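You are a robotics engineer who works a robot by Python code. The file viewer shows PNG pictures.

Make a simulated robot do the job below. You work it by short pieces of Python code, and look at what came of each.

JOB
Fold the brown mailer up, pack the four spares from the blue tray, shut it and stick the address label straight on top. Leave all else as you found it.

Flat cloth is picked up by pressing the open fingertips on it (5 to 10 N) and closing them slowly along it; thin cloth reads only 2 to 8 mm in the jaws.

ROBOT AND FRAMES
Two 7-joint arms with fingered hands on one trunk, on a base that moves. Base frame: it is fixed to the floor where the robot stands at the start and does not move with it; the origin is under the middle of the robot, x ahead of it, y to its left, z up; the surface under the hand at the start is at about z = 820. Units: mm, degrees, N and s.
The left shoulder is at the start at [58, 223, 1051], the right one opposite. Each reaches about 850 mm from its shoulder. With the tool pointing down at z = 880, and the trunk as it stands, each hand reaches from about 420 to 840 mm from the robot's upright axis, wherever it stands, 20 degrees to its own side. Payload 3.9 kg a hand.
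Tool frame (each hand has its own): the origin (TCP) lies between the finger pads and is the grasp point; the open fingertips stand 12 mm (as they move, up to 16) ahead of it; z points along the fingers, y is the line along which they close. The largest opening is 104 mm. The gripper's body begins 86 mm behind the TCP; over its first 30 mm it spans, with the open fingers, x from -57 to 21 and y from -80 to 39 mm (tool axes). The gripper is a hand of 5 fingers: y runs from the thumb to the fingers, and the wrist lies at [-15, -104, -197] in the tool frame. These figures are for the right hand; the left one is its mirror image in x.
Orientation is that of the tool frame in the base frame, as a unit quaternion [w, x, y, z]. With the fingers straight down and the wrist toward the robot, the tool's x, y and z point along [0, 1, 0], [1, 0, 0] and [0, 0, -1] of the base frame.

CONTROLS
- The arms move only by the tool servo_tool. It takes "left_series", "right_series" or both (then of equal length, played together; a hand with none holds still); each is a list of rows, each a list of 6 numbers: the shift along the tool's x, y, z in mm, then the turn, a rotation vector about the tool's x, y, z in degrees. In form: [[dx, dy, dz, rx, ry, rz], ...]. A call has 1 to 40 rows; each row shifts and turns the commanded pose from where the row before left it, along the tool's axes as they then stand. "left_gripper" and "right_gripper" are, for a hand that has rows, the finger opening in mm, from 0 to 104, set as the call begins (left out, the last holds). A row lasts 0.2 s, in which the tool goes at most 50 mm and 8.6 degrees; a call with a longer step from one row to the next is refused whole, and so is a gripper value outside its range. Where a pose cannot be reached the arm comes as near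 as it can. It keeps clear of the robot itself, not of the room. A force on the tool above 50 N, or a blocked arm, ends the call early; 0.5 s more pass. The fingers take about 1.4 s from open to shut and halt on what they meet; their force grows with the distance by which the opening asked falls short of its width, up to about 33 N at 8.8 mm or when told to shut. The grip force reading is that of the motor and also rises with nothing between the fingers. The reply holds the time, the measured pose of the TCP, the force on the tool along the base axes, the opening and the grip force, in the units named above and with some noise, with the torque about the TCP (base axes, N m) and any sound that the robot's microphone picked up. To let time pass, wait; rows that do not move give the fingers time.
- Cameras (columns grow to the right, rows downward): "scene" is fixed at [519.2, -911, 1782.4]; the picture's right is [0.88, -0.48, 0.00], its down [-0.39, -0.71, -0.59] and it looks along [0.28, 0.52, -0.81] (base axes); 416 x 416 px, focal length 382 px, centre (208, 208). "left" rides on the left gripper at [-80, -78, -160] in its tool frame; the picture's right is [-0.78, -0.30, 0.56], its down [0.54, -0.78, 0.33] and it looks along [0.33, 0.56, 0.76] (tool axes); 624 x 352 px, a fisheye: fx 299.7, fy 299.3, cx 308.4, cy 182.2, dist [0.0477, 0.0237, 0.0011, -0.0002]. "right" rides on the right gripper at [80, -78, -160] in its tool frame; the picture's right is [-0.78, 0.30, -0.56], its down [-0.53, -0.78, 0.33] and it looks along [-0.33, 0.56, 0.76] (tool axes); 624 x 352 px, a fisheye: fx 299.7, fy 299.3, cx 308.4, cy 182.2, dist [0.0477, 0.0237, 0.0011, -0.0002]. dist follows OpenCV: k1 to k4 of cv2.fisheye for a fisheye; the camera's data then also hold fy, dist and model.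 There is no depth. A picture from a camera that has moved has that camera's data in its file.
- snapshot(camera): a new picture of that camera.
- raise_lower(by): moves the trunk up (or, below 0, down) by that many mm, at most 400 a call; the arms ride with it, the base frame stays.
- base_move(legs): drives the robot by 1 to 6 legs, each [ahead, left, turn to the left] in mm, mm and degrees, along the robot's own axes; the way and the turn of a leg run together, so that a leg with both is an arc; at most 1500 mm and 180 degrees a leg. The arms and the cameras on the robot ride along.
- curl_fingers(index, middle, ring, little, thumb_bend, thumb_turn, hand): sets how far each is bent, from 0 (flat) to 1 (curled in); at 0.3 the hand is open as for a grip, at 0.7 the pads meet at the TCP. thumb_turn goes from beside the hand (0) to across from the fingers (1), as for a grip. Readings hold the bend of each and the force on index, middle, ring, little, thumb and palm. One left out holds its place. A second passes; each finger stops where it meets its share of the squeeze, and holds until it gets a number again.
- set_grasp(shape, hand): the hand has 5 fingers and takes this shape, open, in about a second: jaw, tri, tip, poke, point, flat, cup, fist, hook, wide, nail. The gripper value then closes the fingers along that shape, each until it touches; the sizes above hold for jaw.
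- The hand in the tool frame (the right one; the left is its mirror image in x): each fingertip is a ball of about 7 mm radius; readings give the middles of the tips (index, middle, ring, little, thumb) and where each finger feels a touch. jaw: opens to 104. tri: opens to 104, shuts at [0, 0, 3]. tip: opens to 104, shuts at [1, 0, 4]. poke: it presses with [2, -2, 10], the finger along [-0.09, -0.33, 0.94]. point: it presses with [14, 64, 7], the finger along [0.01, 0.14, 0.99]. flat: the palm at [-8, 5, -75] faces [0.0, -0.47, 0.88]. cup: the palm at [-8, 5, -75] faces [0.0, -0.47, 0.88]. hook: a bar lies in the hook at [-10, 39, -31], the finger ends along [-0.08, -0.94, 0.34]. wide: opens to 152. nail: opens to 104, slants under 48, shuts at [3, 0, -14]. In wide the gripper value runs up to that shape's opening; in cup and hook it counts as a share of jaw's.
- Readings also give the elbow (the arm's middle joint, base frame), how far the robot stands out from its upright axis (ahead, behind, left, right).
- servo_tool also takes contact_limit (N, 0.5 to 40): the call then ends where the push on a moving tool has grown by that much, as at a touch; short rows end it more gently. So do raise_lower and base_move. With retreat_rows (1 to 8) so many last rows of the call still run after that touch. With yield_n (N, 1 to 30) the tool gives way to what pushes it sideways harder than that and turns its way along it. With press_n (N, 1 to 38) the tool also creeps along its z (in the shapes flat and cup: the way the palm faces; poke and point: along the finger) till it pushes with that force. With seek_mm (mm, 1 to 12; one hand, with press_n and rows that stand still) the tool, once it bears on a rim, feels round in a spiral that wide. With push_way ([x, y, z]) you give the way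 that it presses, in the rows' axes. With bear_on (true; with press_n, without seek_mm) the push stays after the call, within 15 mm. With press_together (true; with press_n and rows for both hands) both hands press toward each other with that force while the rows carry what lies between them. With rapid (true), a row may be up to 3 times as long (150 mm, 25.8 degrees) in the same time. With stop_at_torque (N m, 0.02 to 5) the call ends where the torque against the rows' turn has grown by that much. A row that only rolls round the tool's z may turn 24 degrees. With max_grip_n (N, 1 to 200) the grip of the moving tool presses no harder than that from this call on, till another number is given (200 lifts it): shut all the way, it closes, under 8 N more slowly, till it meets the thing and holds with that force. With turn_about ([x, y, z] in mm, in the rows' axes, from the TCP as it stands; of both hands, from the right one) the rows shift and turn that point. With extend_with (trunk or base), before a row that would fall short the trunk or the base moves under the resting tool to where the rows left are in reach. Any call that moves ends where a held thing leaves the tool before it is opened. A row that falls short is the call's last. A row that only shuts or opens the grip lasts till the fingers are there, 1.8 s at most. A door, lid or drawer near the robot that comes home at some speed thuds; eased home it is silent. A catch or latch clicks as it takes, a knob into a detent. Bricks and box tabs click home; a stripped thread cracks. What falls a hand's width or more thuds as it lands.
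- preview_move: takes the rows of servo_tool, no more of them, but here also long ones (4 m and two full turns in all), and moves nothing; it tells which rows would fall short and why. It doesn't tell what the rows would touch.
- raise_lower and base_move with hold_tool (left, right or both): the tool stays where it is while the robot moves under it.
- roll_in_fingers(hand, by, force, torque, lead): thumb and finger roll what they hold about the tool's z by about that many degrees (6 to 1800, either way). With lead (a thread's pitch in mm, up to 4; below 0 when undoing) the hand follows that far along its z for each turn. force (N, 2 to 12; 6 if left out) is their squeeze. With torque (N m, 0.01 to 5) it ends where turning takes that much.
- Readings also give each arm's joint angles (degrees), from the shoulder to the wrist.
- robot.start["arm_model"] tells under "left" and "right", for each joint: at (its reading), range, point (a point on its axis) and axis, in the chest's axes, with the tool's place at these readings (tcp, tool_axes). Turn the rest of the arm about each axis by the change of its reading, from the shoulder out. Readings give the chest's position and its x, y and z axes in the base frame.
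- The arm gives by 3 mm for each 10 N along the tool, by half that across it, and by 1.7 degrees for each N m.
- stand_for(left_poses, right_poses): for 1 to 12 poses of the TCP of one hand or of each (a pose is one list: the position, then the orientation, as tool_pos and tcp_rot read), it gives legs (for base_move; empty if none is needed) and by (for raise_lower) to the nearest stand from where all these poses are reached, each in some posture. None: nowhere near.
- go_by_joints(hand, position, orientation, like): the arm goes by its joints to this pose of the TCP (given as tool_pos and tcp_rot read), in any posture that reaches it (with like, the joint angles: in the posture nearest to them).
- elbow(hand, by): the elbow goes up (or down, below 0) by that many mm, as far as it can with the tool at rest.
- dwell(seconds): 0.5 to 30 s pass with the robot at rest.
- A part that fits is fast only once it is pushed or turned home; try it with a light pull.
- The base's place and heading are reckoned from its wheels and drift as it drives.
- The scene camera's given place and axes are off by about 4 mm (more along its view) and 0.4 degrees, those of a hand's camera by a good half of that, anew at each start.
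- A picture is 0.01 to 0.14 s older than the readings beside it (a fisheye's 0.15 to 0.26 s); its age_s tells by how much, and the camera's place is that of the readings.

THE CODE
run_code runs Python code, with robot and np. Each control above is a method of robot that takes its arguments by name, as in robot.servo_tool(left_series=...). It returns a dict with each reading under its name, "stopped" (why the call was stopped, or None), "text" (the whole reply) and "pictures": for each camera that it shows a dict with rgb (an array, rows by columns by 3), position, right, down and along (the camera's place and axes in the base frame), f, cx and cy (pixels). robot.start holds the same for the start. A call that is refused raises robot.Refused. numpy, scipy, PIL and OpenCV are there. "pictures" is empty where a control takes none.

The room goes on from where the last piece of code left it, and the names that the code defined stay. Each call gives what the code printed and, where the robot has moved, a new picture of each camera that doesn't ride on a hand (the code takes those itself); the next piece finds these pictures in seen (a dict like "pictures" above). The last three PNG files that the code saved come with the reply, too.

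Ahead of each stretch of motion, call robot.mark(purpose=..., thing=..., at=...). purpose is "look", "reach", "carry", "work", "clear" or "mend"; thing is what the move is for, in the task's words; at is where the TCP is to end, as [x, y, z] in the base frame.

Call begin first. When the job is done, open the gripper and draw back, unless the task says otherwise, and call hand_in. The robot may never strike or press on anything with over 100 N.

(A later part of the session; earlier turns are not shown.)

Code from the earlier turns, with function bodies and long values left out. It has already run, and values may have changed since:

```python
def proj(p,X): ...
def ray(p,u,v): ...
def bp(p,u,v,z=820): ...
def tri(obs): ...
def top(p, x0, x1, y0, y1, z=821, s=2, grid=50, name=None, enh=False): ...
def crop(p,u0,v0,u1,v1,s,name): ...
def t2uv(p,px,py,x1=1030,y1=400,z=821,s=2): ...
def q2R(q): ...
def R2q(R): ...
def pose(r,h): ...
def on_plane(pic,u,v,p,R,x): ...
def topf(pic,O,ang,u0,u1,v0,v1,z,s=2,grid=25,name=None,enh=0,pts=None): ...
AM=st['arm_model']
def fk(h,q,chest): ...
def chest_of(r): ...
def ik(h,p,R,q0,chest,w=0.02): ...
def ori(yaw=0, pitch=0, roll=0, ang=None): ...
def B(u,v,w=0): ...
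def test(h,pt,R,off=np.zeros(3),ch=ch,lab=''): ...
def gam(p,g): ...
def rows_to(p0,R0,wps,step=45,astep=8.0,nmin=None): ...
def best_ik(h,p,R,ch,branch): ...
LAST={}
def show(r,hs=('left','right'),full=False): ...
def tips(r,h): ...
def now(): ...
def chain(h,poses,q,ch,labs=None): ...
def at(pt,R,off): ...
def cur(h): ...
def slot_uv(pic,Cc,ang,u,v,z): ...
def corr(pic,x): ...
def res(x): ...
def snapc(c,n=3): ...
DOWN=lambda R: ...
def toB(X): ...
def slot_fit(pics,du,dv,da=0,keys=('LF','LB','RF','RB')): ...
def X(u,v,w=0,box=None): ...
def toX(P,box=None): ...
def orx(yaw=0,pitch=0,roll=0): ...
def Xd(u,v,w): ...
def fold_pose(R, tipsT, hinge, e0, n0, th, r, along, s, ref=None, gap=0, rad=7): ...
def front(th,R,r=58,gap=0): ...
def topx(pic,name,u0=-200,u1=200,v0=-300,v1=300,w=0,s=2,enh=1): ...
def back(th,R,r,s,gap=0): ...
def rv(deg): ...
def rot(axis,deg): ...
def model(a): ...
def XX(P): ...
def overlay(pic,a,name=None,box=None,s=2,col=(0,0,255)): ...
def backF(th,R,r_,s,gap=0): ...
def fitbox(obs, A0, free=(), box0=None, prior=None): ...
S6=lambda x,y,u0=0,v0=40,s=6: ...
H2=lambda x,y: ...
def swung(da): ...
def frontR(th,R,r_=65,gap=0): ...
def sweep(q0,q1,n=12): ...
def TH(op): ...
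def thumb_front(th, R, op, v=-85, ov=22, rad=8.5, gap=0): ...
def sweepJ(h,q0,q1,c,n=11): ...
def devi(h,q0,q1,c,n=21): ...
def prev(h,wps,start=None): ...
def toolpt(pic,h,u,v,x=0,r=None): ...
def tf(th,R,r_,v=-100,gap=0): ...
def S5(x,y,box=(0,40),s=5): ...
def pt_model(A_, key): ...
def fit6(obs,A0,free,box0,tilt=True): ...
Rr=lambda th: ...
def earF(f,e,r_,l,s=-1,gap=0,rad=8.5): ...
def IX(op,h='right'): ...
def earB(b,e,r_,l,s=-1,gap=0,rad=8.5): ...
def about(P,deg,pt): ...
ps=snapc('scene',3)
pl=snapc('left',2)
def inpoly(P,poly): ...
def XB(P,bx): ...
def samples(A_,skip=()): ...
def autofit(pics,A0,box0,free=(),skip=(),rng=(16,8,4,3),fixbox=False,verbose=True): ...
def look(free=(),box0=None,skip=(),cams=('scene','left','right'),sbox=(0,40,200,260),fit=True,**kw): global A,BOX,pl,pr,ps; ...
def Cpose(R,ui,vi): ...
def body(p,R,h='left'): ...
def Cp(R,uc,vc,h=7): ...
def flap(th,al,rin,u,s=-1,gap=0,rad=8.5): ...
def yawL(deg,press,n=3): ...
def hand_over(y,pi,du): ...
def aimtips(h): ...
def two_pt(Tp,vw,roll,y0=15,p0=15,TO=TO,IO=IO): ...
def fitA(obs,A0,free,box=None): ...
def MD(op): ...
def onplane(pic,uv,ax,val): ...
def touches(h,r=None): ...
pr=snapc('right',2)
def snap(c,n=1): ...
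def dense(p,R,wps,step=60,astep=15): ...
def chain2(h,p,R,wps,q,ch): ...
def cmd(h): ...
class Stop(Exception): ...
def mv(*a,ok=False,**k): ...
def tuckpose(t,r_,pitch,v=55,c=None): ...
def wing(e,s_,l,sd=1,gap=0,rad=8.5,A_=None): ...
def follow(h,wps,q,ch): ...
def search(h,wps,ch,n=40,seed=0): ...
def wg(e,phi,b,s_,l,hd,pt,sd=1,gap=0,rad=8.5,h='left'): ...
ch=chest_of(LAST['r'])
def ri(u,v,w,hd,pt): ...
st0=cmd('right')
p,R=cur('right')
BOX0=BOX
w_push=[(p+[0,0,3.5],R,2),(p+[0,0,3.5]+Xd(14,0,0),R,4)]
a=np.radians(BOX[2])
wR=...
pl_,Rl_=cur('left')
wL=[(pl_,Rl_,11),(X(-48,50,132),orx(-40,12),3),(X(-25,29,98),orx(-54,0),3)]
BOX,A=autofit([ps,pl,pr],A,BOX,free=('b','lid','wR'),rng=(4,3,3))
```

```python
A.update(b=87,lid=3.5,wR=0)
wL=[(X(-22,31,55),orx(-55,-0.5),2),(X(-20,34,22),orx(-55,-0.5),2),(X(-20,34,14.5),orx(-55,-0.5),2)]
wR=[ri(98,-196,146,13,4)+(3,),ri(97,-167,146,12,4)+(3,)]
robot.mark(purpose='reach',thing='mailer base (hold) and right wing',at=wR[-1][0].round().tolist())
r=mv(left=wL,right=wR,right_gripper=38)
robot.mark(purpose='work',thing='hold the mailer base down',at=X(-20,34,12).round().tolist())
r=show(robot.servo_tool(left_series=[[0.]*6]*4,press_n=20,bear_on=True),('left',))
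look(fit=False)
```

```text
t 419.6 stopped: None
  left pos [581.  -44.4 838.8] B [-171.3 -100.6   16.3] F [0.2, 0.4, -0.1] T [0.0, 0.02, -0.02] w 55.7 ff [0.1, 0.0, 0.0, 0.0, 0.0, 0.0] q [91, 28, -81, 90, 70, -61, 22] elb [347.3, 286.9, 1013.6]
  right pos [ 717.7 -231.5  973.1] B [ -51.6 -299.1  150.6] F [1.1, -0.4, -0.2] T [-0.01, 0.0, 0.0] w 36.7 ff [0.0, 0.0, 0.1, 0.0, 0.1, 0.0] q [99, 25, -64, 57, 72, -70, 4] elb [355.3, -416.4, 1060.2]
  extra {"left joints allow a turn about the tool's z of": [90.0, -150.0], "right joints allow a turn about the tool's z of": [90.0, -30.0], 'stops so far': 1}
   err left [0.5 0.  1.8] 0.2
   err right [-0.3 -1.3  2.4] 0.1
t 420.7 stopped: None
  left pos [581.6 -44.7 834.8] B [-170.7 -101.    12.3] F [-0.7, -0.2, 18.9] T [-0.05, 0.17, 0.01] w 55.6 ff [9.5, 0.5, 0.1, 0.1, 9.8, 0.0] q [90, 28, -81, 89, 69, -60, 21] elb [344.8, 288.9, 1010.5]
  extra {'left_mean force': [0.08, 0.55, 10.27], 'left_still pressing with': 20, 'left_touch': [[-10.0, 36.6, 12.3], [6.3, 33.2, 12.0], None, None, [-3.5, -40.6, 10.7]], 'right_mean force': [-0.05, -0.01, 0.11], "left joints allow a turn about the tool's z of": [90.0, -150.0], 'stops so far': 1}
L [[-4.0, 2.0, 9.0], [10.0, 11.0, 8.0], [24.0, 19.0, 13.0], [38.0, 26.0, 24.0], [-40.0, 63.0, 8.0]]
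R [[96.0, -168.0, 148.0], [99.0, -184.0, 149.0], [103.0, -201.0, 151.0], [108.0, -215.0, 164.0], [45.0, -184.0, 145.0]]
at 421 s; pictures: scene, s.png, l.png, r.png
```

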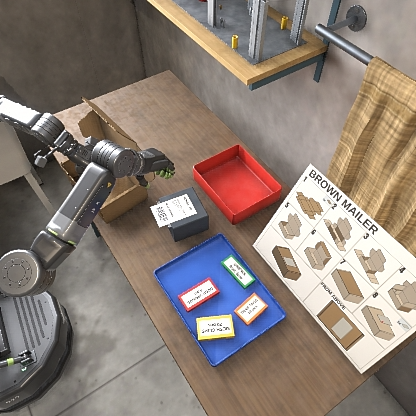

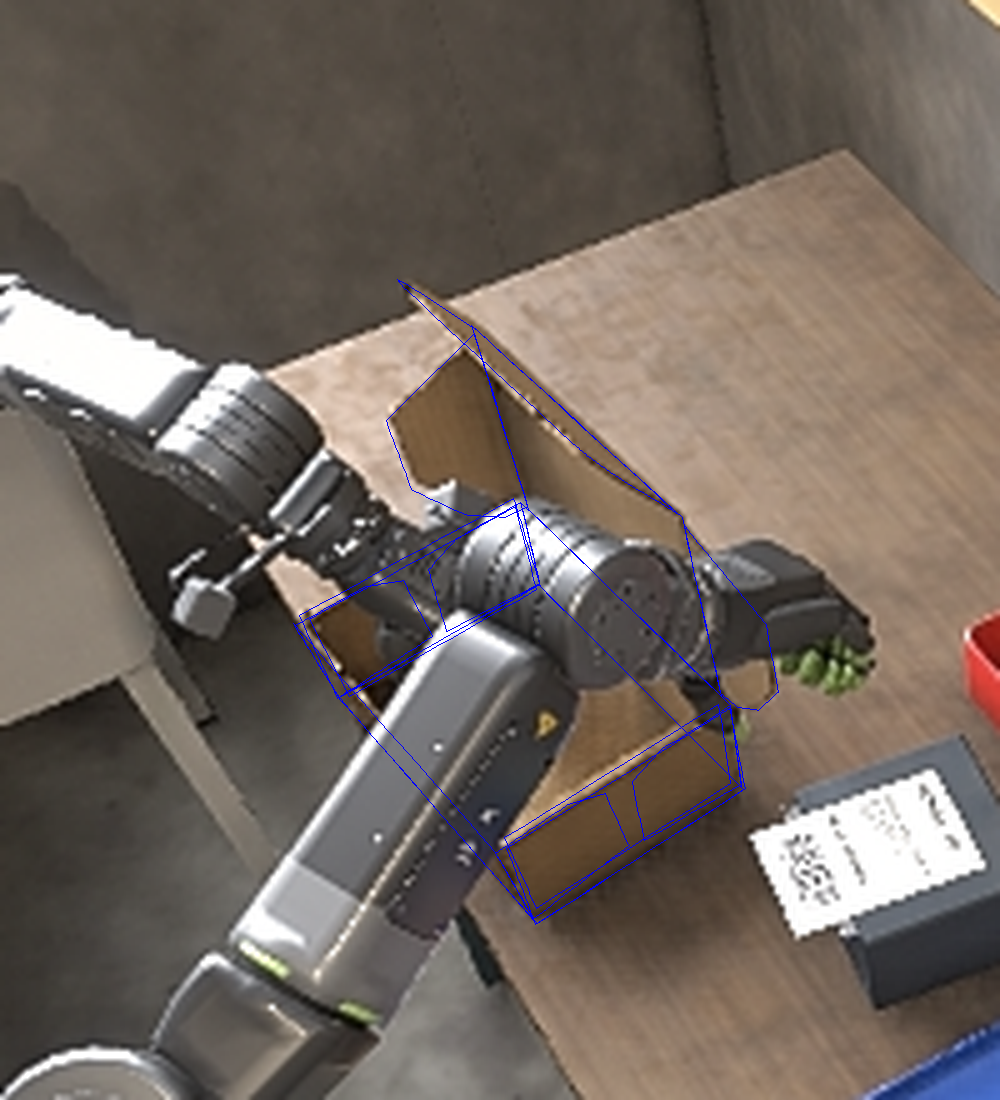

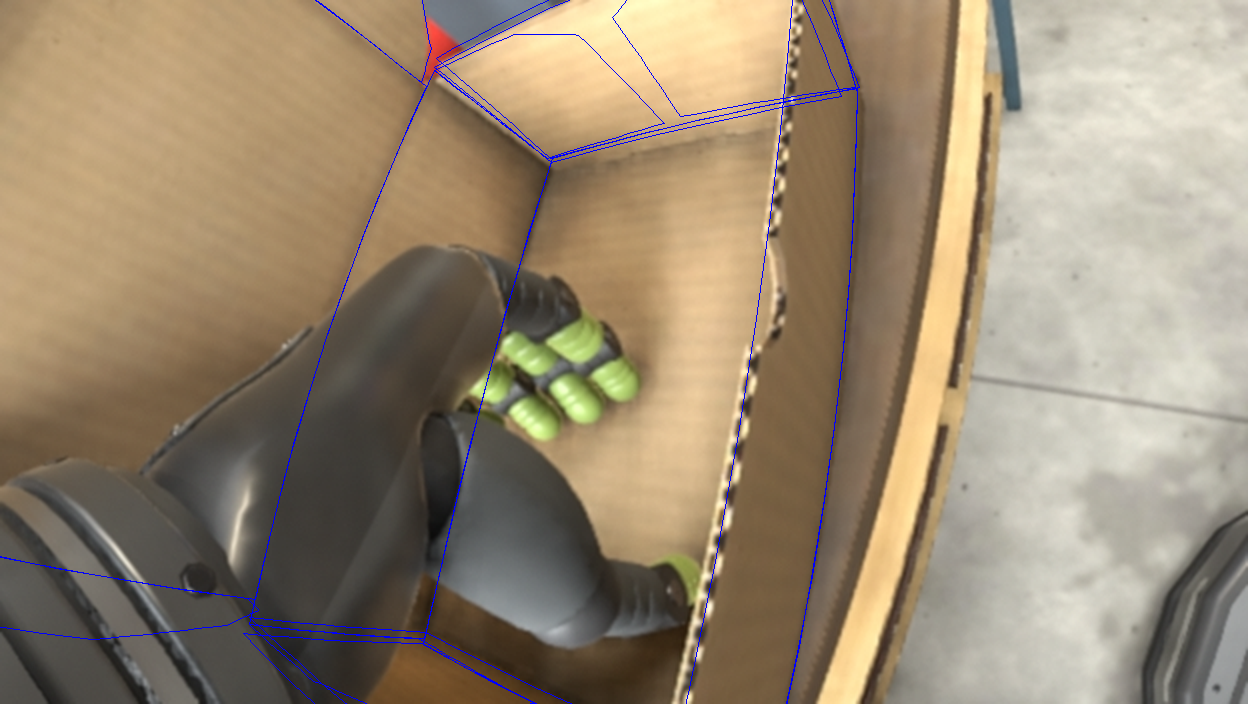

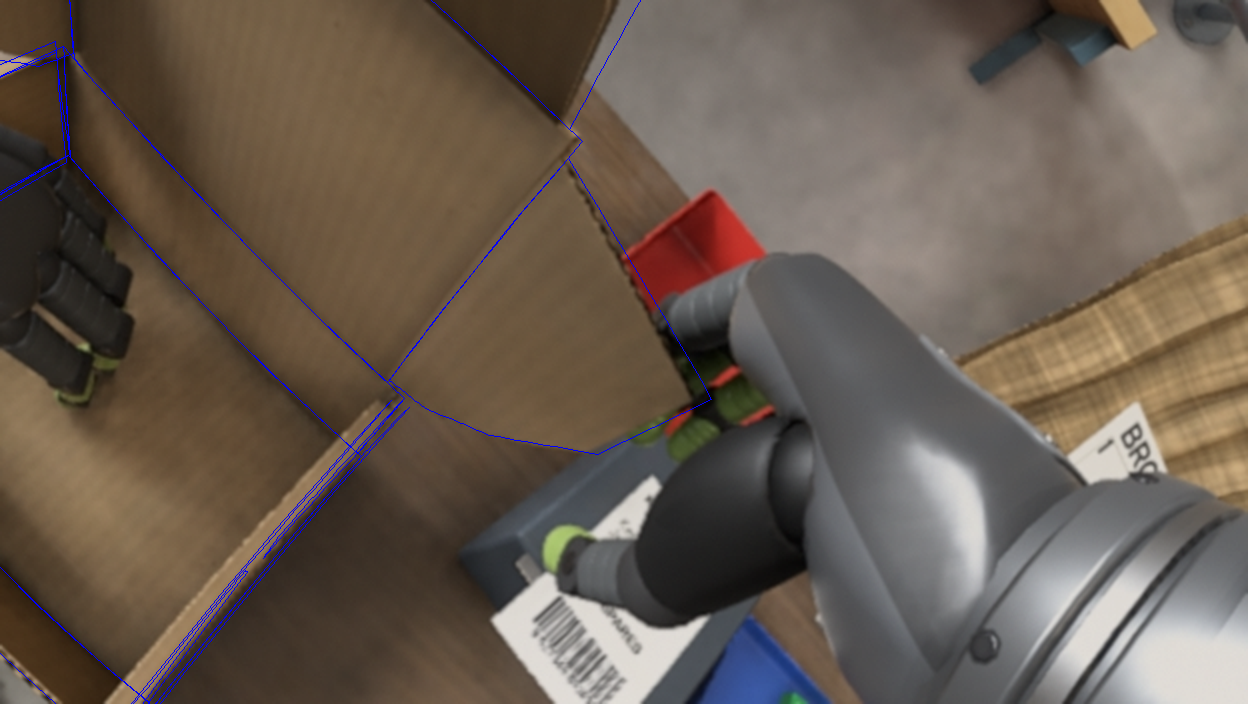

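```python
labR2=pr
wR=[ri(88,-165,146,12,4)+(2,),ri(75,-166,145,13,4)+(2,),ri(62,-165,144,14,5)+(2,),ri(51,-163,142,16,6)+(2,),ri(42,-158,141,18,7)+(2,),ri(38,-151,141,21,9)+(2,),ri(33,-141,142,25,13)+(2,)]
robot.mark(purpose='work',thing='right wing of the mailer',at=wR[-1][0].round().tolist())
r=mv(right=wR)
touches('right')
A.update(b=90,lid=12,wR=35)
look(free=('lid','wR'),fixbox=True)
```

```text
t 423.9 stopped: None
  right pos [ 654.8 -224.9  962.7] B [-113.7 -287.   140.2] F [2.9, -3.2, 0.6] T [0.0, 0.03, -0.08] w 36.8 ff [2.7, 0.0, 0.1, 0.1, 0.0, 0.0] q [91, 39, -60, 82, 77, -63, 1] elb [315.6, -486.3, 1019.0]
  extra {'left_still pressing with': 20, 'left_touch': [[-9.1, 38.6, 11.7], [8.3, 33.7, 12.4], None, None, [-3.8, -41.0, 11.1]], 'right_touch': [[10.5, 21.6, 4.2], None, None, None, None], "right joints allow a turn about the tool's z of": [150.0, -70.0], 'stops so far': 1}
   err right [ 0.8 -1.3  0.2] 0.6
box [-147.3 -131.6    7.4] {'lid': 14.7, 'wR': 45.0} n [88, 31, 83] med res 0.83
L [[-4.0, 0.0, 8.0], [10.0, 11.0, 8.0], [24.0, 19.0, 13.0], [38.0, 26.0, 24.0], [-40.0, 63.0, 9.0]]
R [[33.0, -143.0, 143.0], [41.0, -157.0, 144.0], [49.0, -173.0, 146.0], [54.0, -186.0, 160.0], [-11.0, -169.0, 131.0]]
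at 424 s; pictures: scene, s.png, l.png, r.png
```

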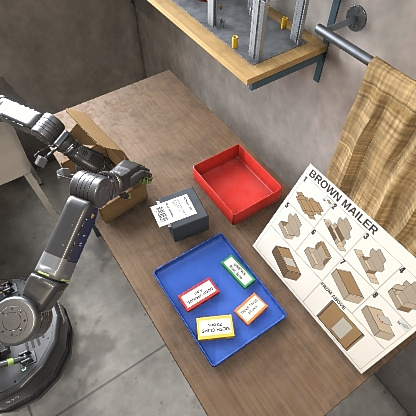

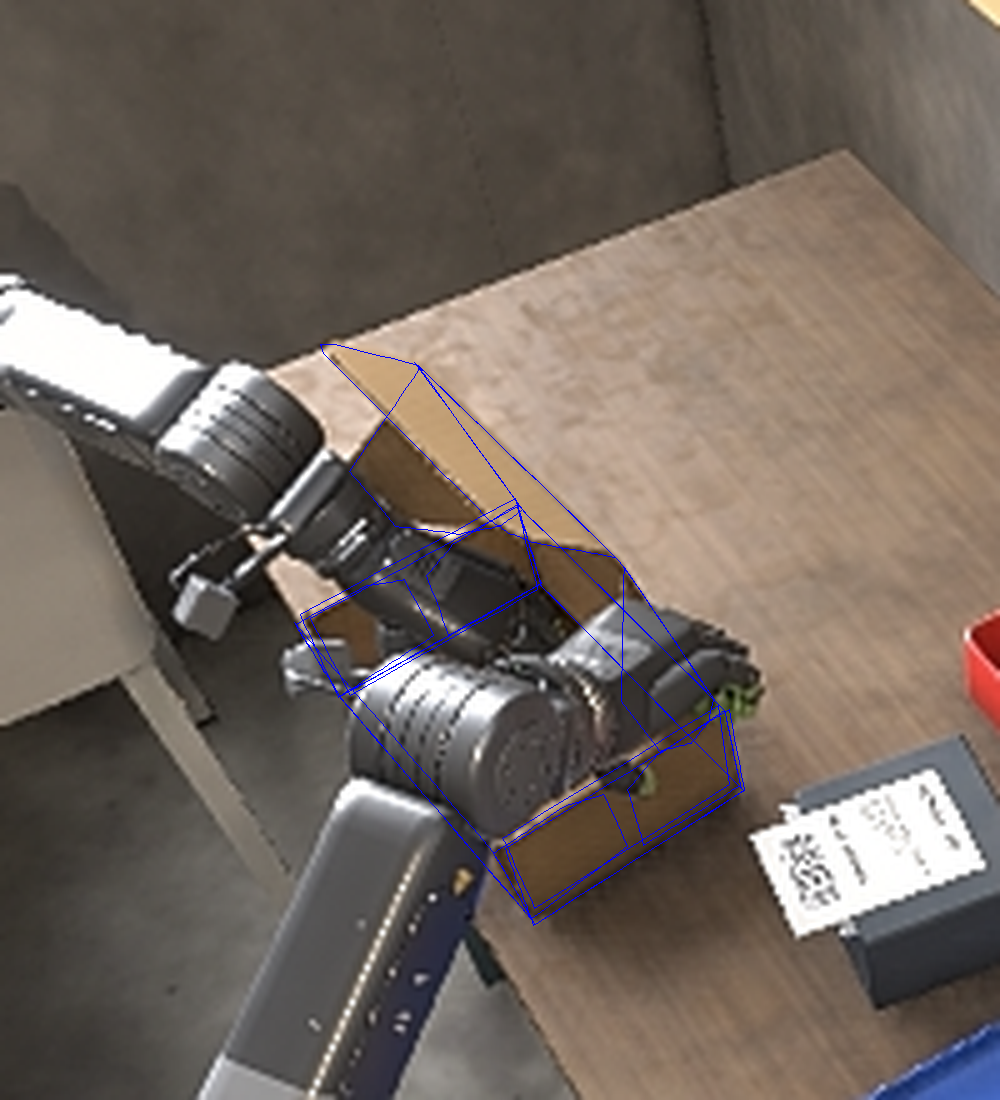

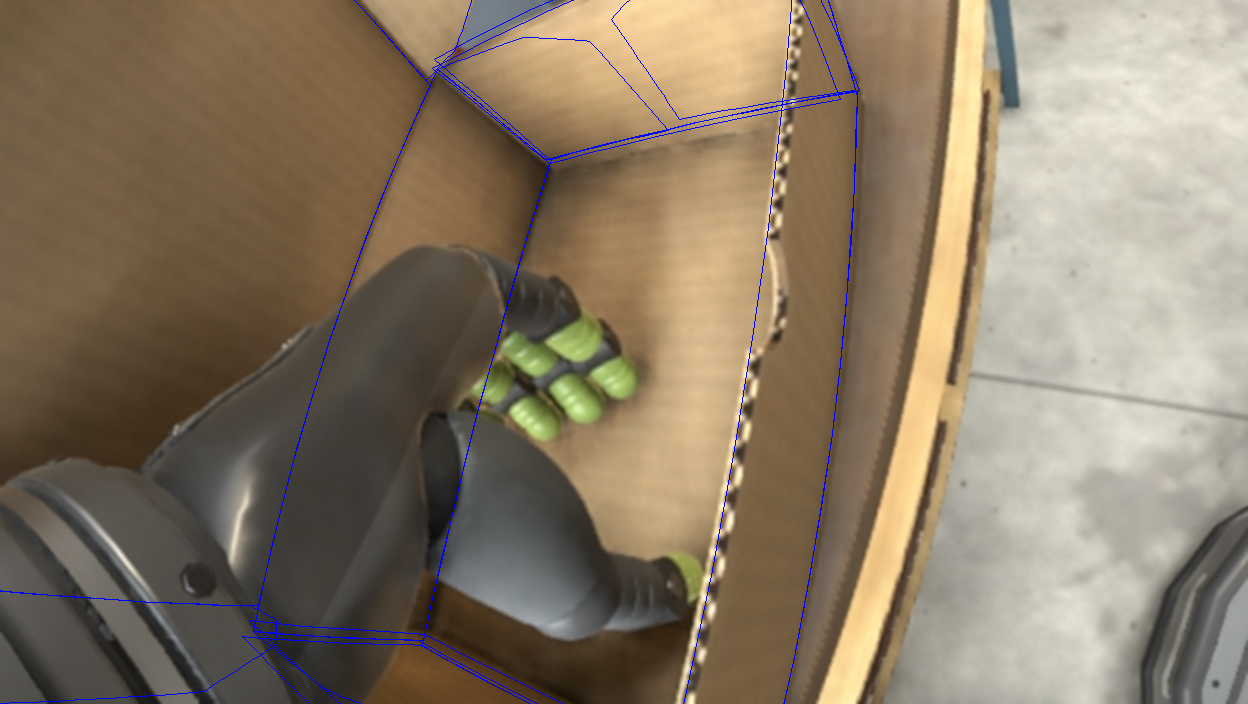

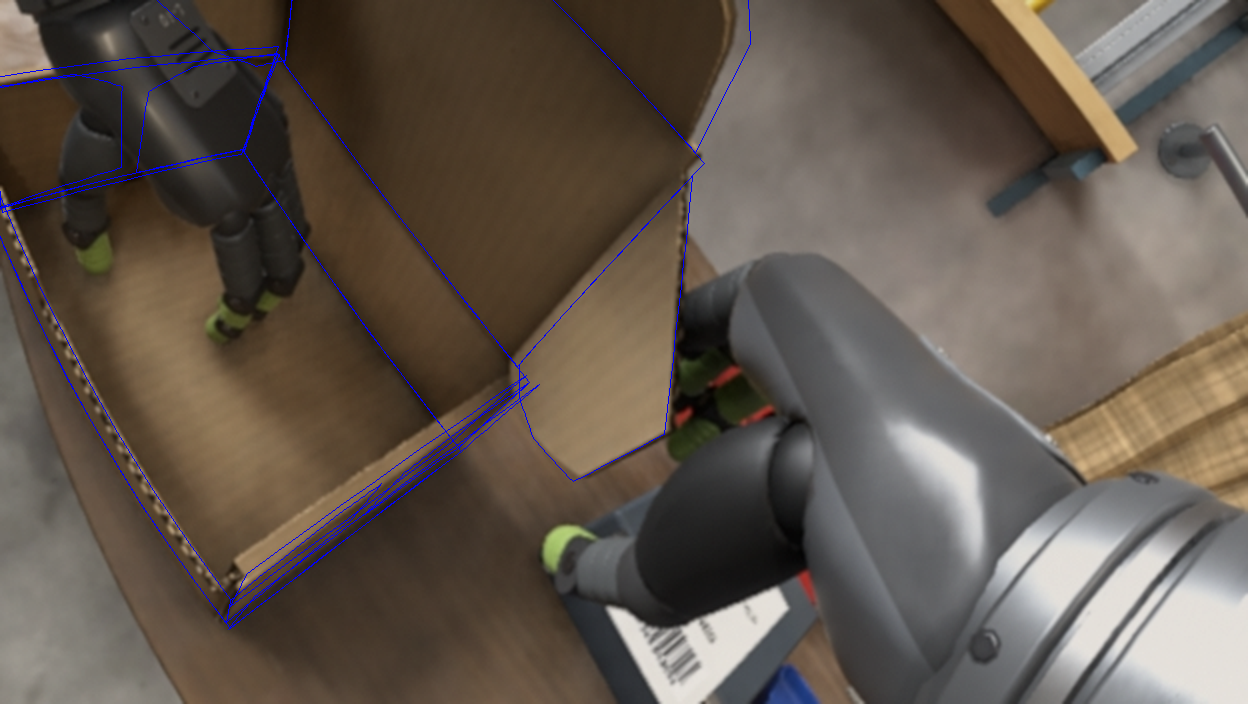

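```python
wR=[ri(27,-126,143,30,19)+(2,),ri(21,-108,139,35,28)+(2,),ri(18,-96,134,34,36)+(2,),ri(25,-82,136,30,44)+(2,)]
robot.mark(purpose='work',thing='right wing of the mailer',at=wR[-1][0].round().tolist())
r=mv(right=wR)
A.update(b=88,lid=5,wR=125)
look(free=('lid','wR'),fixbox=True)
```

```text
t 426.0 stopped: None
  right pos [ 636.  -165.5  943.8] B [-127.2 -226.1  121.3] F [-0.3, -2.6, -0.7] T [0.0, -0.02, -0.01] w 37.1 ff [1.5, 0.0, 0.0, 0.0, 0.0, 0.1] q [67, 43, -50, 99, 66, -27, 3] elb [265.5, -505.7, 927.3]
  extra {'left_still pressing with': 20, 'left_touch': [[-9.4, 35.4, 12.1], [7.7, 32.8, 11.9], None, None, [-3.7, -37.1, 12.0]], 'right_touch': [[9.6, 32.8, 5.8], None, None, None, None], "right joints allow a turn about the tool's z of": [120.0, 0.0], 'stops so far': 1}
   err right [-1.6  0.8  0.5] 0.5
box [-147.3 -131.6    7.4] {'lid': 4.5, 'wR': 138.0} n [108, 33, 59] med res 0.9
L [[-4.0, 3.0, 8.0], [10.0, 12.0, 9.0], [24.0, 19.0, 13.0], [38.0, 26.0, 24.0], [-38.0, 60.0, 10.0]]
R [[23.0, -80.0, 136.0], [31.0, -95.0, 137.0], [39.0, -111.0, 140.0], [40.0, -127.0, 150.0], [-8.0, -105.0, 100.0]]
at 426 s; pictures: scene, s.png, l.png, r.png
```

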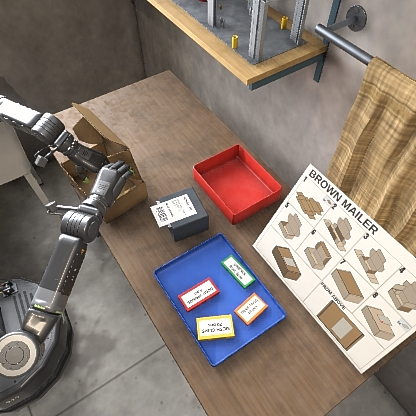

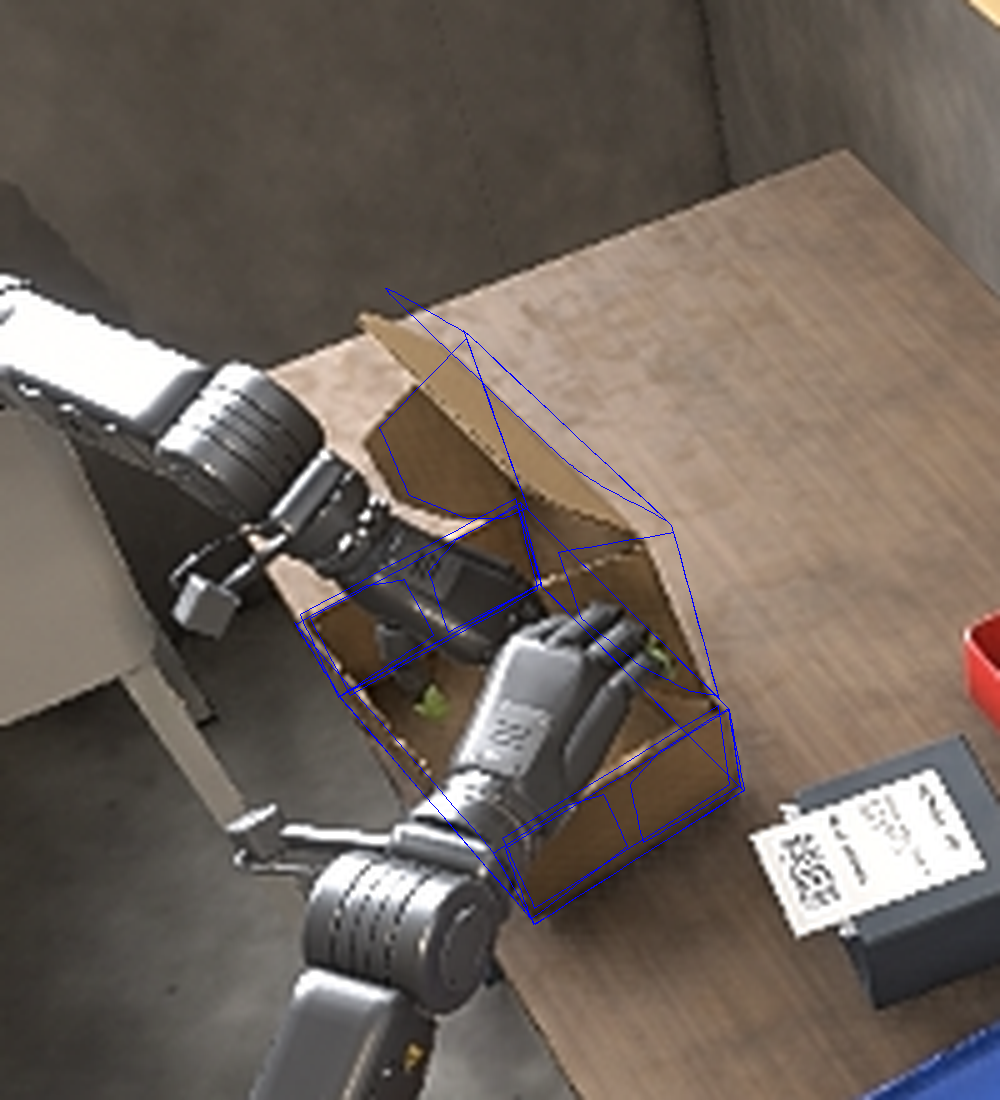

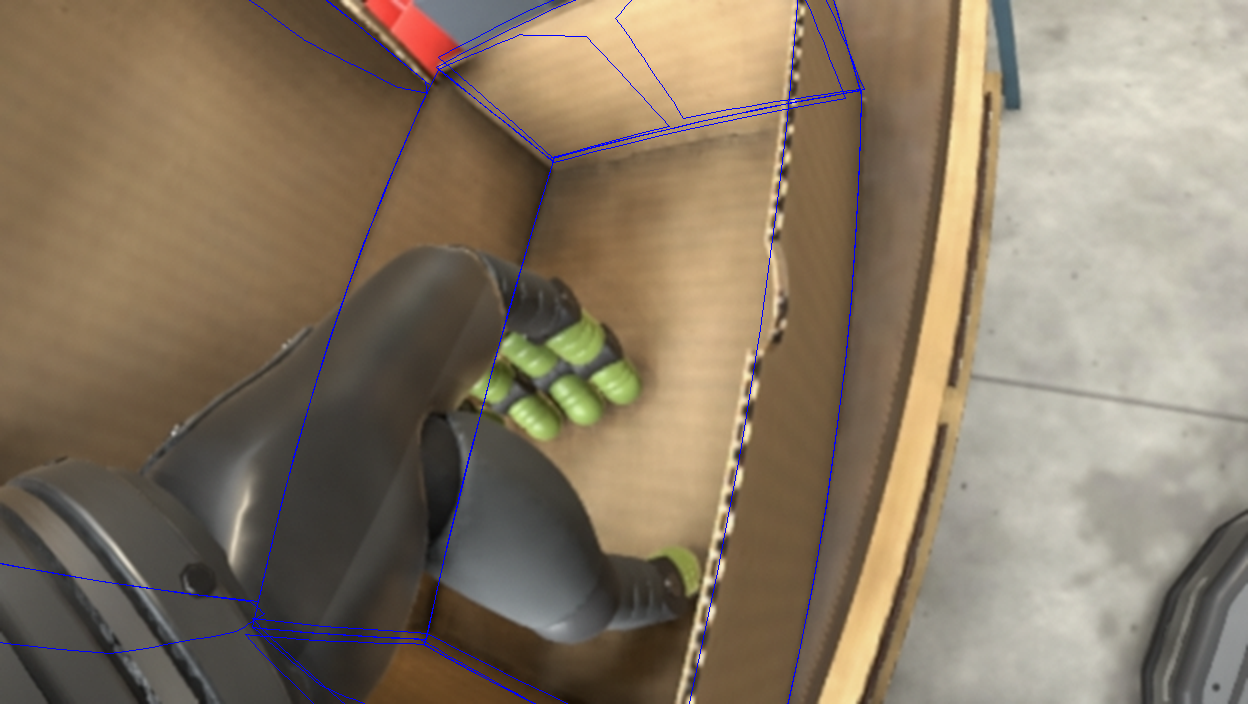

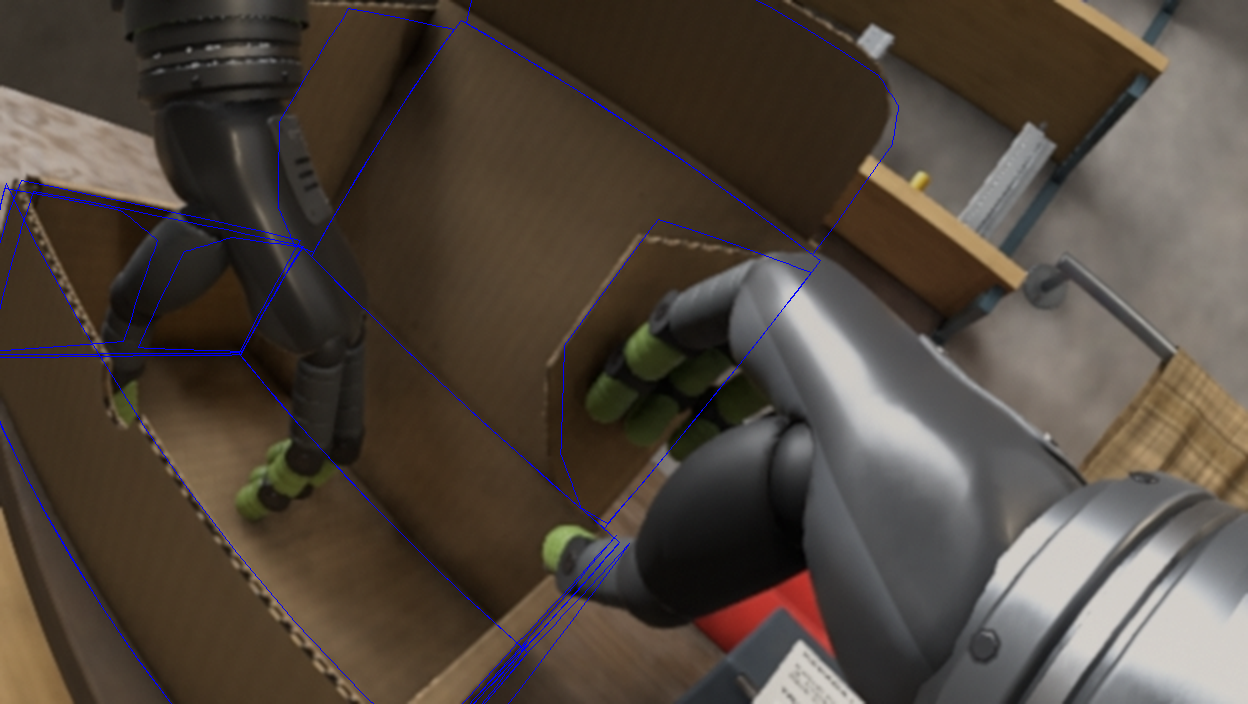

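```python
wR=[ri(36,-70,139,23,51)+(2,),ri(50,-61,141,16,56)+(2,),ri(73,-57,143,10,58)+(4,)]
robot.mark(purpose='work',thing='right wing of the mailer',at=wR[-1][0].round().tolist())
r=mv(right=wR)
A.update(b=89,lid=-8,wR=168)
look(free=('lid','wR'),fixbox=True)
```

```text
t 428.0 stopped: None
  right pos [ 677.1 -124.3  946. ] B [ -82.6 -188.7  123.5] F [-1.6, -1.7, 0.0] T [0.03, -0.05, -0.02] w 36.0 ff [1.6, 0.5, 0.2, 0.2, 0.1, 0.1] q [47, 15, -28, 99, 7, -31, 23] elb [261.2, -366.0, 810.1]
  extra {'left_still pressing with': 20, 'left_touch': [[-7.7, 35.0, 12.0], [7.3, 32.7, 11.7], None, None, [-3.4, -37.7, 11.6]], 'right_touch': [[2.2, 28.9, 11.6], [-10.2, 28.5, 10.3], None, None, None], "right joints allow a turn about the tool's z of": [30.0, -310.0], 'stops so far': 1}
   err right [-0.3  0.3  0.4] 0.1
box [-147.3 -131.6    7.4] {'lid': -6.6, 'wR': 175.4} n [130, 46, 15] med res 0.52
L [[-4.0, 3.0, 8.0], [10.0, 12.0, 9.0], [24.0, 19.0, 13.0], [38.0, 26.0, 24.0], [-39.0, 60.0, 10.0]]
R [[72.0, -55.0, 143.0], [76.0, -73.0, 143.0], [76.0, -90.0, 146.0], [69.0, -106.0, 155.0], [44.0, -67.0, 99.0]]
at 428 s; pictures: scene, s.png, l.png, r.png
```

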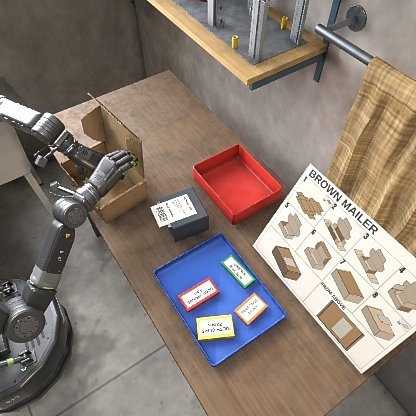

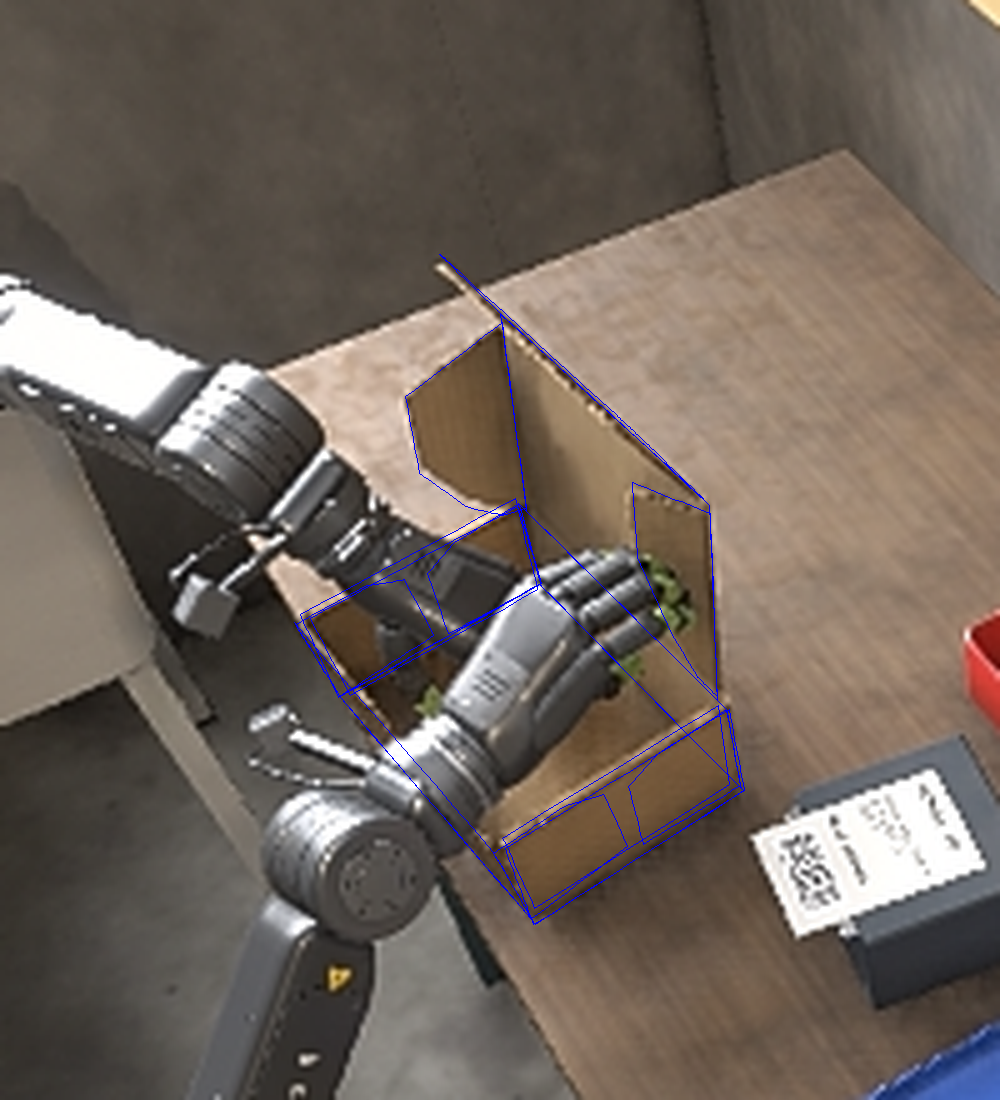

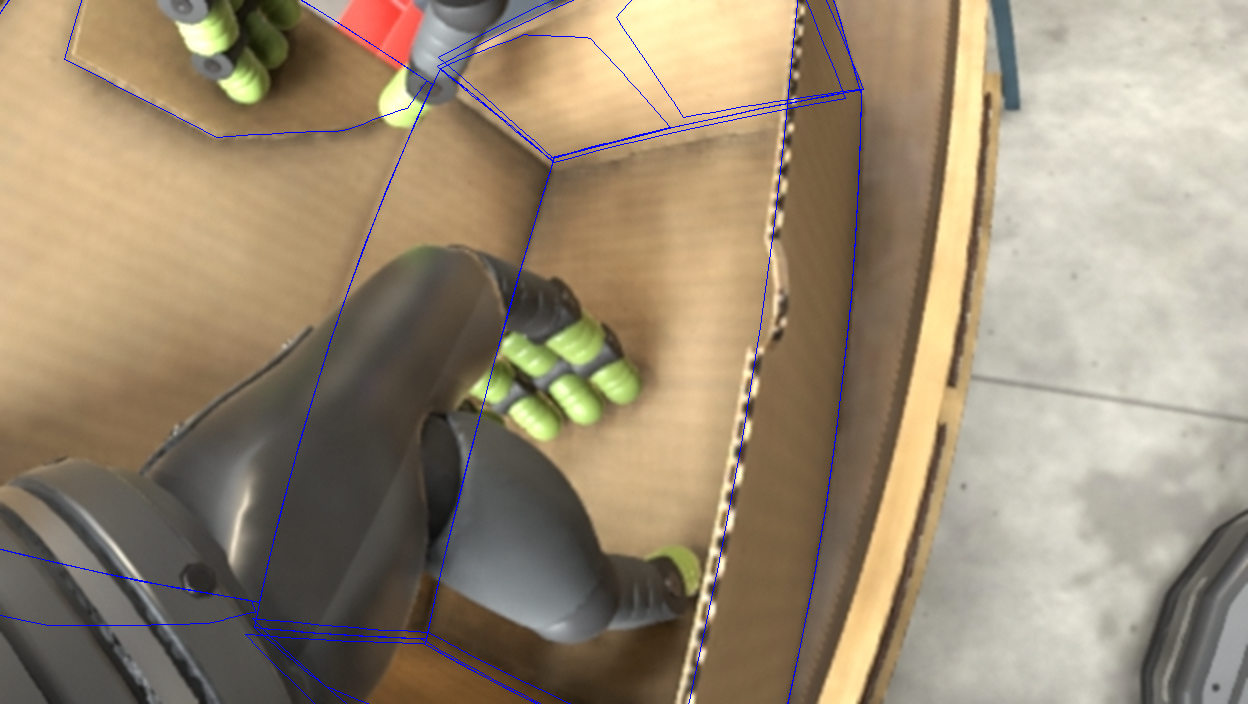

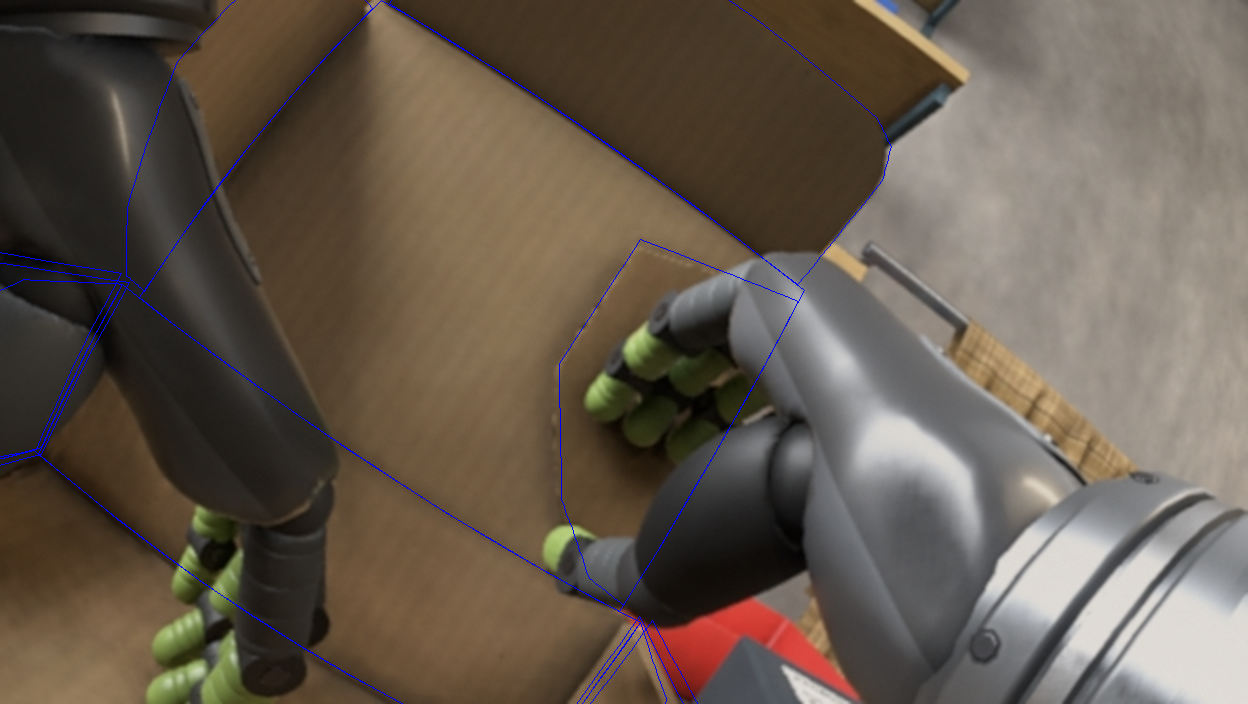

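```python
pS=snapc('scene',12)
crop(pS,145,225,295,375,7,'tray.png')
```

```text
at 428 s; pictures: tray.png
```

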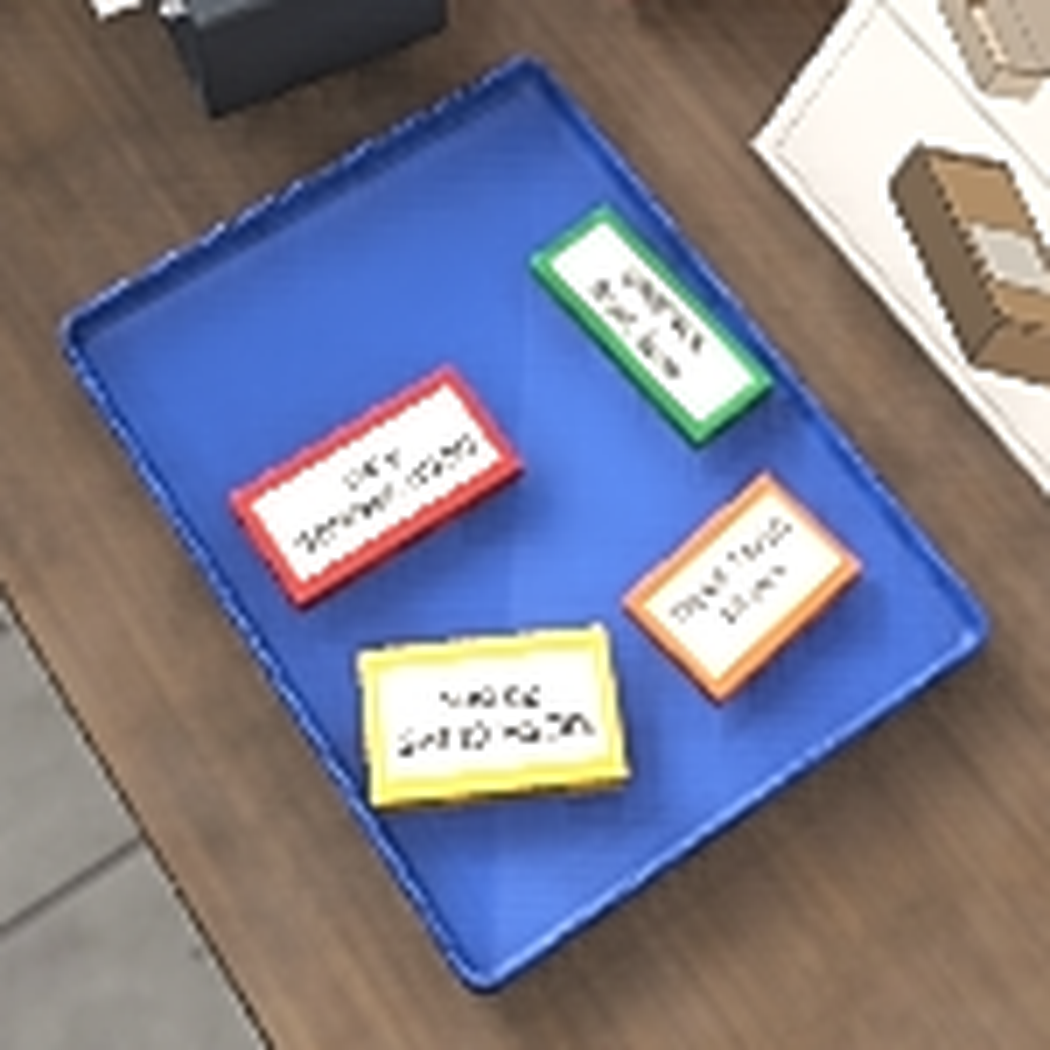

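```python
SPX={'red':[(232,497),(450,364),(526,458),(302,598)],'green':[(530,257),(607,202),(774,381),(699,438)],'orange':[(622,601),(769,472),(862,563),(720,693)],'yellow':[(357,655),(605,622),(630,778),(372,806)],'tray':[(60,330),(530,52),(992,635),(480,995)]}
def rect(P):
    c=P.mean(0); e1=(P[1]-P[0]+P[2]-P[3])/2; e2=(P[3]-P[0]+P[2]-P[1])/2
    if np.linalg.norm(e1)<np.linalg.norm(e2): e1,e2=e2,e1
    a1=np.degrees(np.arctan2(e1[1],e1[0])); a2=np.degrees(np.arctan2(e2[1],e2[0]))
    return c.round(1),round(np.linalg.norm(e1),1),round(np.linalg.norm(e2),1),round((a1+90)%180-90,1),round((a2+90)%180-90,1)
for z in (840,850):
    for k,v in SPX.items():
        P=np.array([bp(pS,145+x/7,225+y/7,z) for x,y in v]); print(z,k,rect(P)); 
        if k=='tray': print(P.round())
```

```text
840 red (array([ 696.3, -541.7,  840. ]), np.float64(98.5), np.float64(47.8), np.float64(4.9), np.float64(-82.9))
840 green (array([ 820.4, -533.8,  840. ]), np.float64(99.1), np.float64(39.1), np.float64(-80.1), np.float64(9.5))
840 orange (array([ 794.8, -641.3,  840. ]), np.float64(74.7), np.float64(47.7), np.float64(12.6), np.float64(-75.5))
840 yellow (array([ 689.6, -639.8,  840. ]), np.float64(90.7), np.float64(55.4), np.float64(-21.7), np.float64(68.1))
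840 tray (array([ 739.6, -563.9,  840. ]), np.float64(295.2), np.float64(224.2), np.float64(-85.5), np.float64(5.4))
[[ 616. -428.  840.]
 [ 840. -405.  840.]
 [ 863. -702.  840.]
 [ 640. -721.  840.]]
850 red (array([ 694.5, -545.6,  850. ]), np.float64(97.5), np.float64(47.3), np.float64(4.9), np.float64(-82.9))
850 green (array([ 817.2, -537.8,  850. ]), np.float64(98.1), np.float64(38.7), np.float64(-80.1), np.float64(9.5))
850 orange (array([ 791.9, -644.1,  850. ]), np.float64(73.9), np.float64(47.2), np.float64(12.6), np.float64(-75.5))
850 yellow (array([ 687.8, -642.7,  850. ]), np.float64(89.7), np.float64(54.8), np.float64(-21.7), np.float64(68.1))
850 tray (array([ 737.3, -567.6,  850. ]), np.float64(292.1), np.float64(221.8), np.float64(-85.5), np.float64(5.4))
[[ 615. -434.  850.]
 [ 836. -410.  850.]
 [ 859. -704.  850.]
 [ 639. -723.  850.]]
at 428 s; pictures: none, as the robot has not moved
```

```python
def tk(t,phi,r_,gap=0,H=(78,76)):
    f=np.radians(phi); a=np.radians(phi+t)
    return np.array(H)+150*np.array([-np.sin(f),np.cos(f)])+r_*np.array([-np.sin(a),np.cos(a)])+(8.5+gap)*np.array([np.cos(a),np.sin(a)])
wUp=[ri(45,-55,143,10,52)+(2,),ri(12,-52,152,10,44)+(2,),ri(-8,-42,190,8,38),ri(-5,-28,265,6,34),ri(6,-22,303,5,32),ri(42,-22,300,5,32)]
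TK=[(35,1.5,66,32),(50,9,65,32),(62,13,64,33),(74,14,63,34),(90,10,62,35),(105,5,61,36),(120,0,60,37),(140,-6,59,38),(160,-11,58,38),(175,-13,57,38)]
wT=[]
for t,phi,r_,pt in TK:
    u,w=tk(t,phi,r_); print(t,round(u),round(w)); wT.append(ri(u,-22,w,5,pt)+(2,))
ch=chest_of(LAST['r'])
chain2('right',*cur('right'),wUp+wT,np.array(LAST['r']['right_joint angles']),ch)
prev('right',wUp+wT)
```

```text
35 42 284
50 3 265
62 -15 247
74 -21 232
90 -11 221
105 5 213
120 22 203
140 45 190
160 69 178
175 86 171
0 [ 648. -129.  947.] [ 48  18 -29 106  11 -43  23] 0.0 0.0 elb [ 257. -385.  815.] wr [ 451. -227.  987.]
1 [ 613. -135.  959.] [ 51  20 -29 113  16 -59  24] 0.0 0.0 elb [ 267. -397.  830.] wr [ 423. -230. 1029.]
2 [ 589. -129. 1000.] [ 59  18 -30 117  19 -76  26] 0.0 0.0 elb [ 301. -383.  861.] wr [ 404. -214. 1091.]
3 [ 588. -114. 1076.] [ 74  12 -30 110  22 -90  27] 0.0 0.0 elb [ 348. -350.  930.] wr [ 406. -191. 1181.]
4 [ 597. -106. 1115.] [ 82   9 -30 103  24 -94  27] 0.0 0.0 elb [ 365. -331.  971.] wr [ 417. -178. 1227.]
5 [ 632.  -98. 1112.] [ 83   7 -30  95  23 -88  25] 0.0 0.0 elb [ 367. -323.  977.] wr [ 452. -170. 1224.]
6 [ 632.  -98. 1096.] [ 81   8 -31  97  22 -87  25] 0.0 0.0 elb [ 363. -326.  964.] wr [ 452. -170. 1208.]
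7 [ 594. -106. 1077.] [ 76  10 -31 107  22 -92  28] 0.0 0.0 elb [ 354. -340.  940.] wr [ 415. -179. 1189.]
8 [ 576. -110. 1059.] [ 72  12 -31 113  20 -92  29] 0.0 0.0 elb [ 344. -349.  919.] wr [ 395. -183. 1167.]
9 [ 571. -111. 1044.] [ 69  13 -32 116  19 -91  30] 0.0 0.0 elb [ 335. -355.  903.] wr [ 388. -185. 1149.]
10 [ 581. -109. 1032.] [ 67  13 -33 115  17 -87  30] 0.0 0.0 elb [ 330. -357.  894.] wr [ 396. -183. 1134.]
11 [ 596. -106. 1023.] [ 66  13 -33 112  16 -83  30] 0.0 0.0 elb [ 327. -356.  889.] wr [ 410. -180. 1121.]
12 [ 613. -102. 1013.] [ 65  13 -34 109  14 -78  29] 0.0 0.0 elb [ 324. -354.  884.] wr [ 425. -177. 1108.]
13 [ 636.  -97. 1000.] [ 64  12 -35 105  13 -72  29] 0.0 0.0 elb [ 322. -350.  879.] wr [ 447. -173. 1091.]
14 [660. -92. 988.] [ 65  11 -35  99  12 -67  28] 0.0 0.0 elb [ 324. -344.  880.] wr [ 470. -167. 1079.]
15 [676. -88. 980.] [ 65  10 -36  95  12 -64  28] 0.0 0.0 elb [ 327. -339.  883.] wr [ 486. -164. 1071.]
every row is in reach
right fingertips at the last pose, as now bent (base frame): [[698.0, -74.0, 991.0], [703.0, -91.0, 991.0], [707.0, -107.0, 994.0], [705.0, -123.0, 1006.0], [659.0, -93.0, 959.0]]
at 428 s; pictures: scene
```

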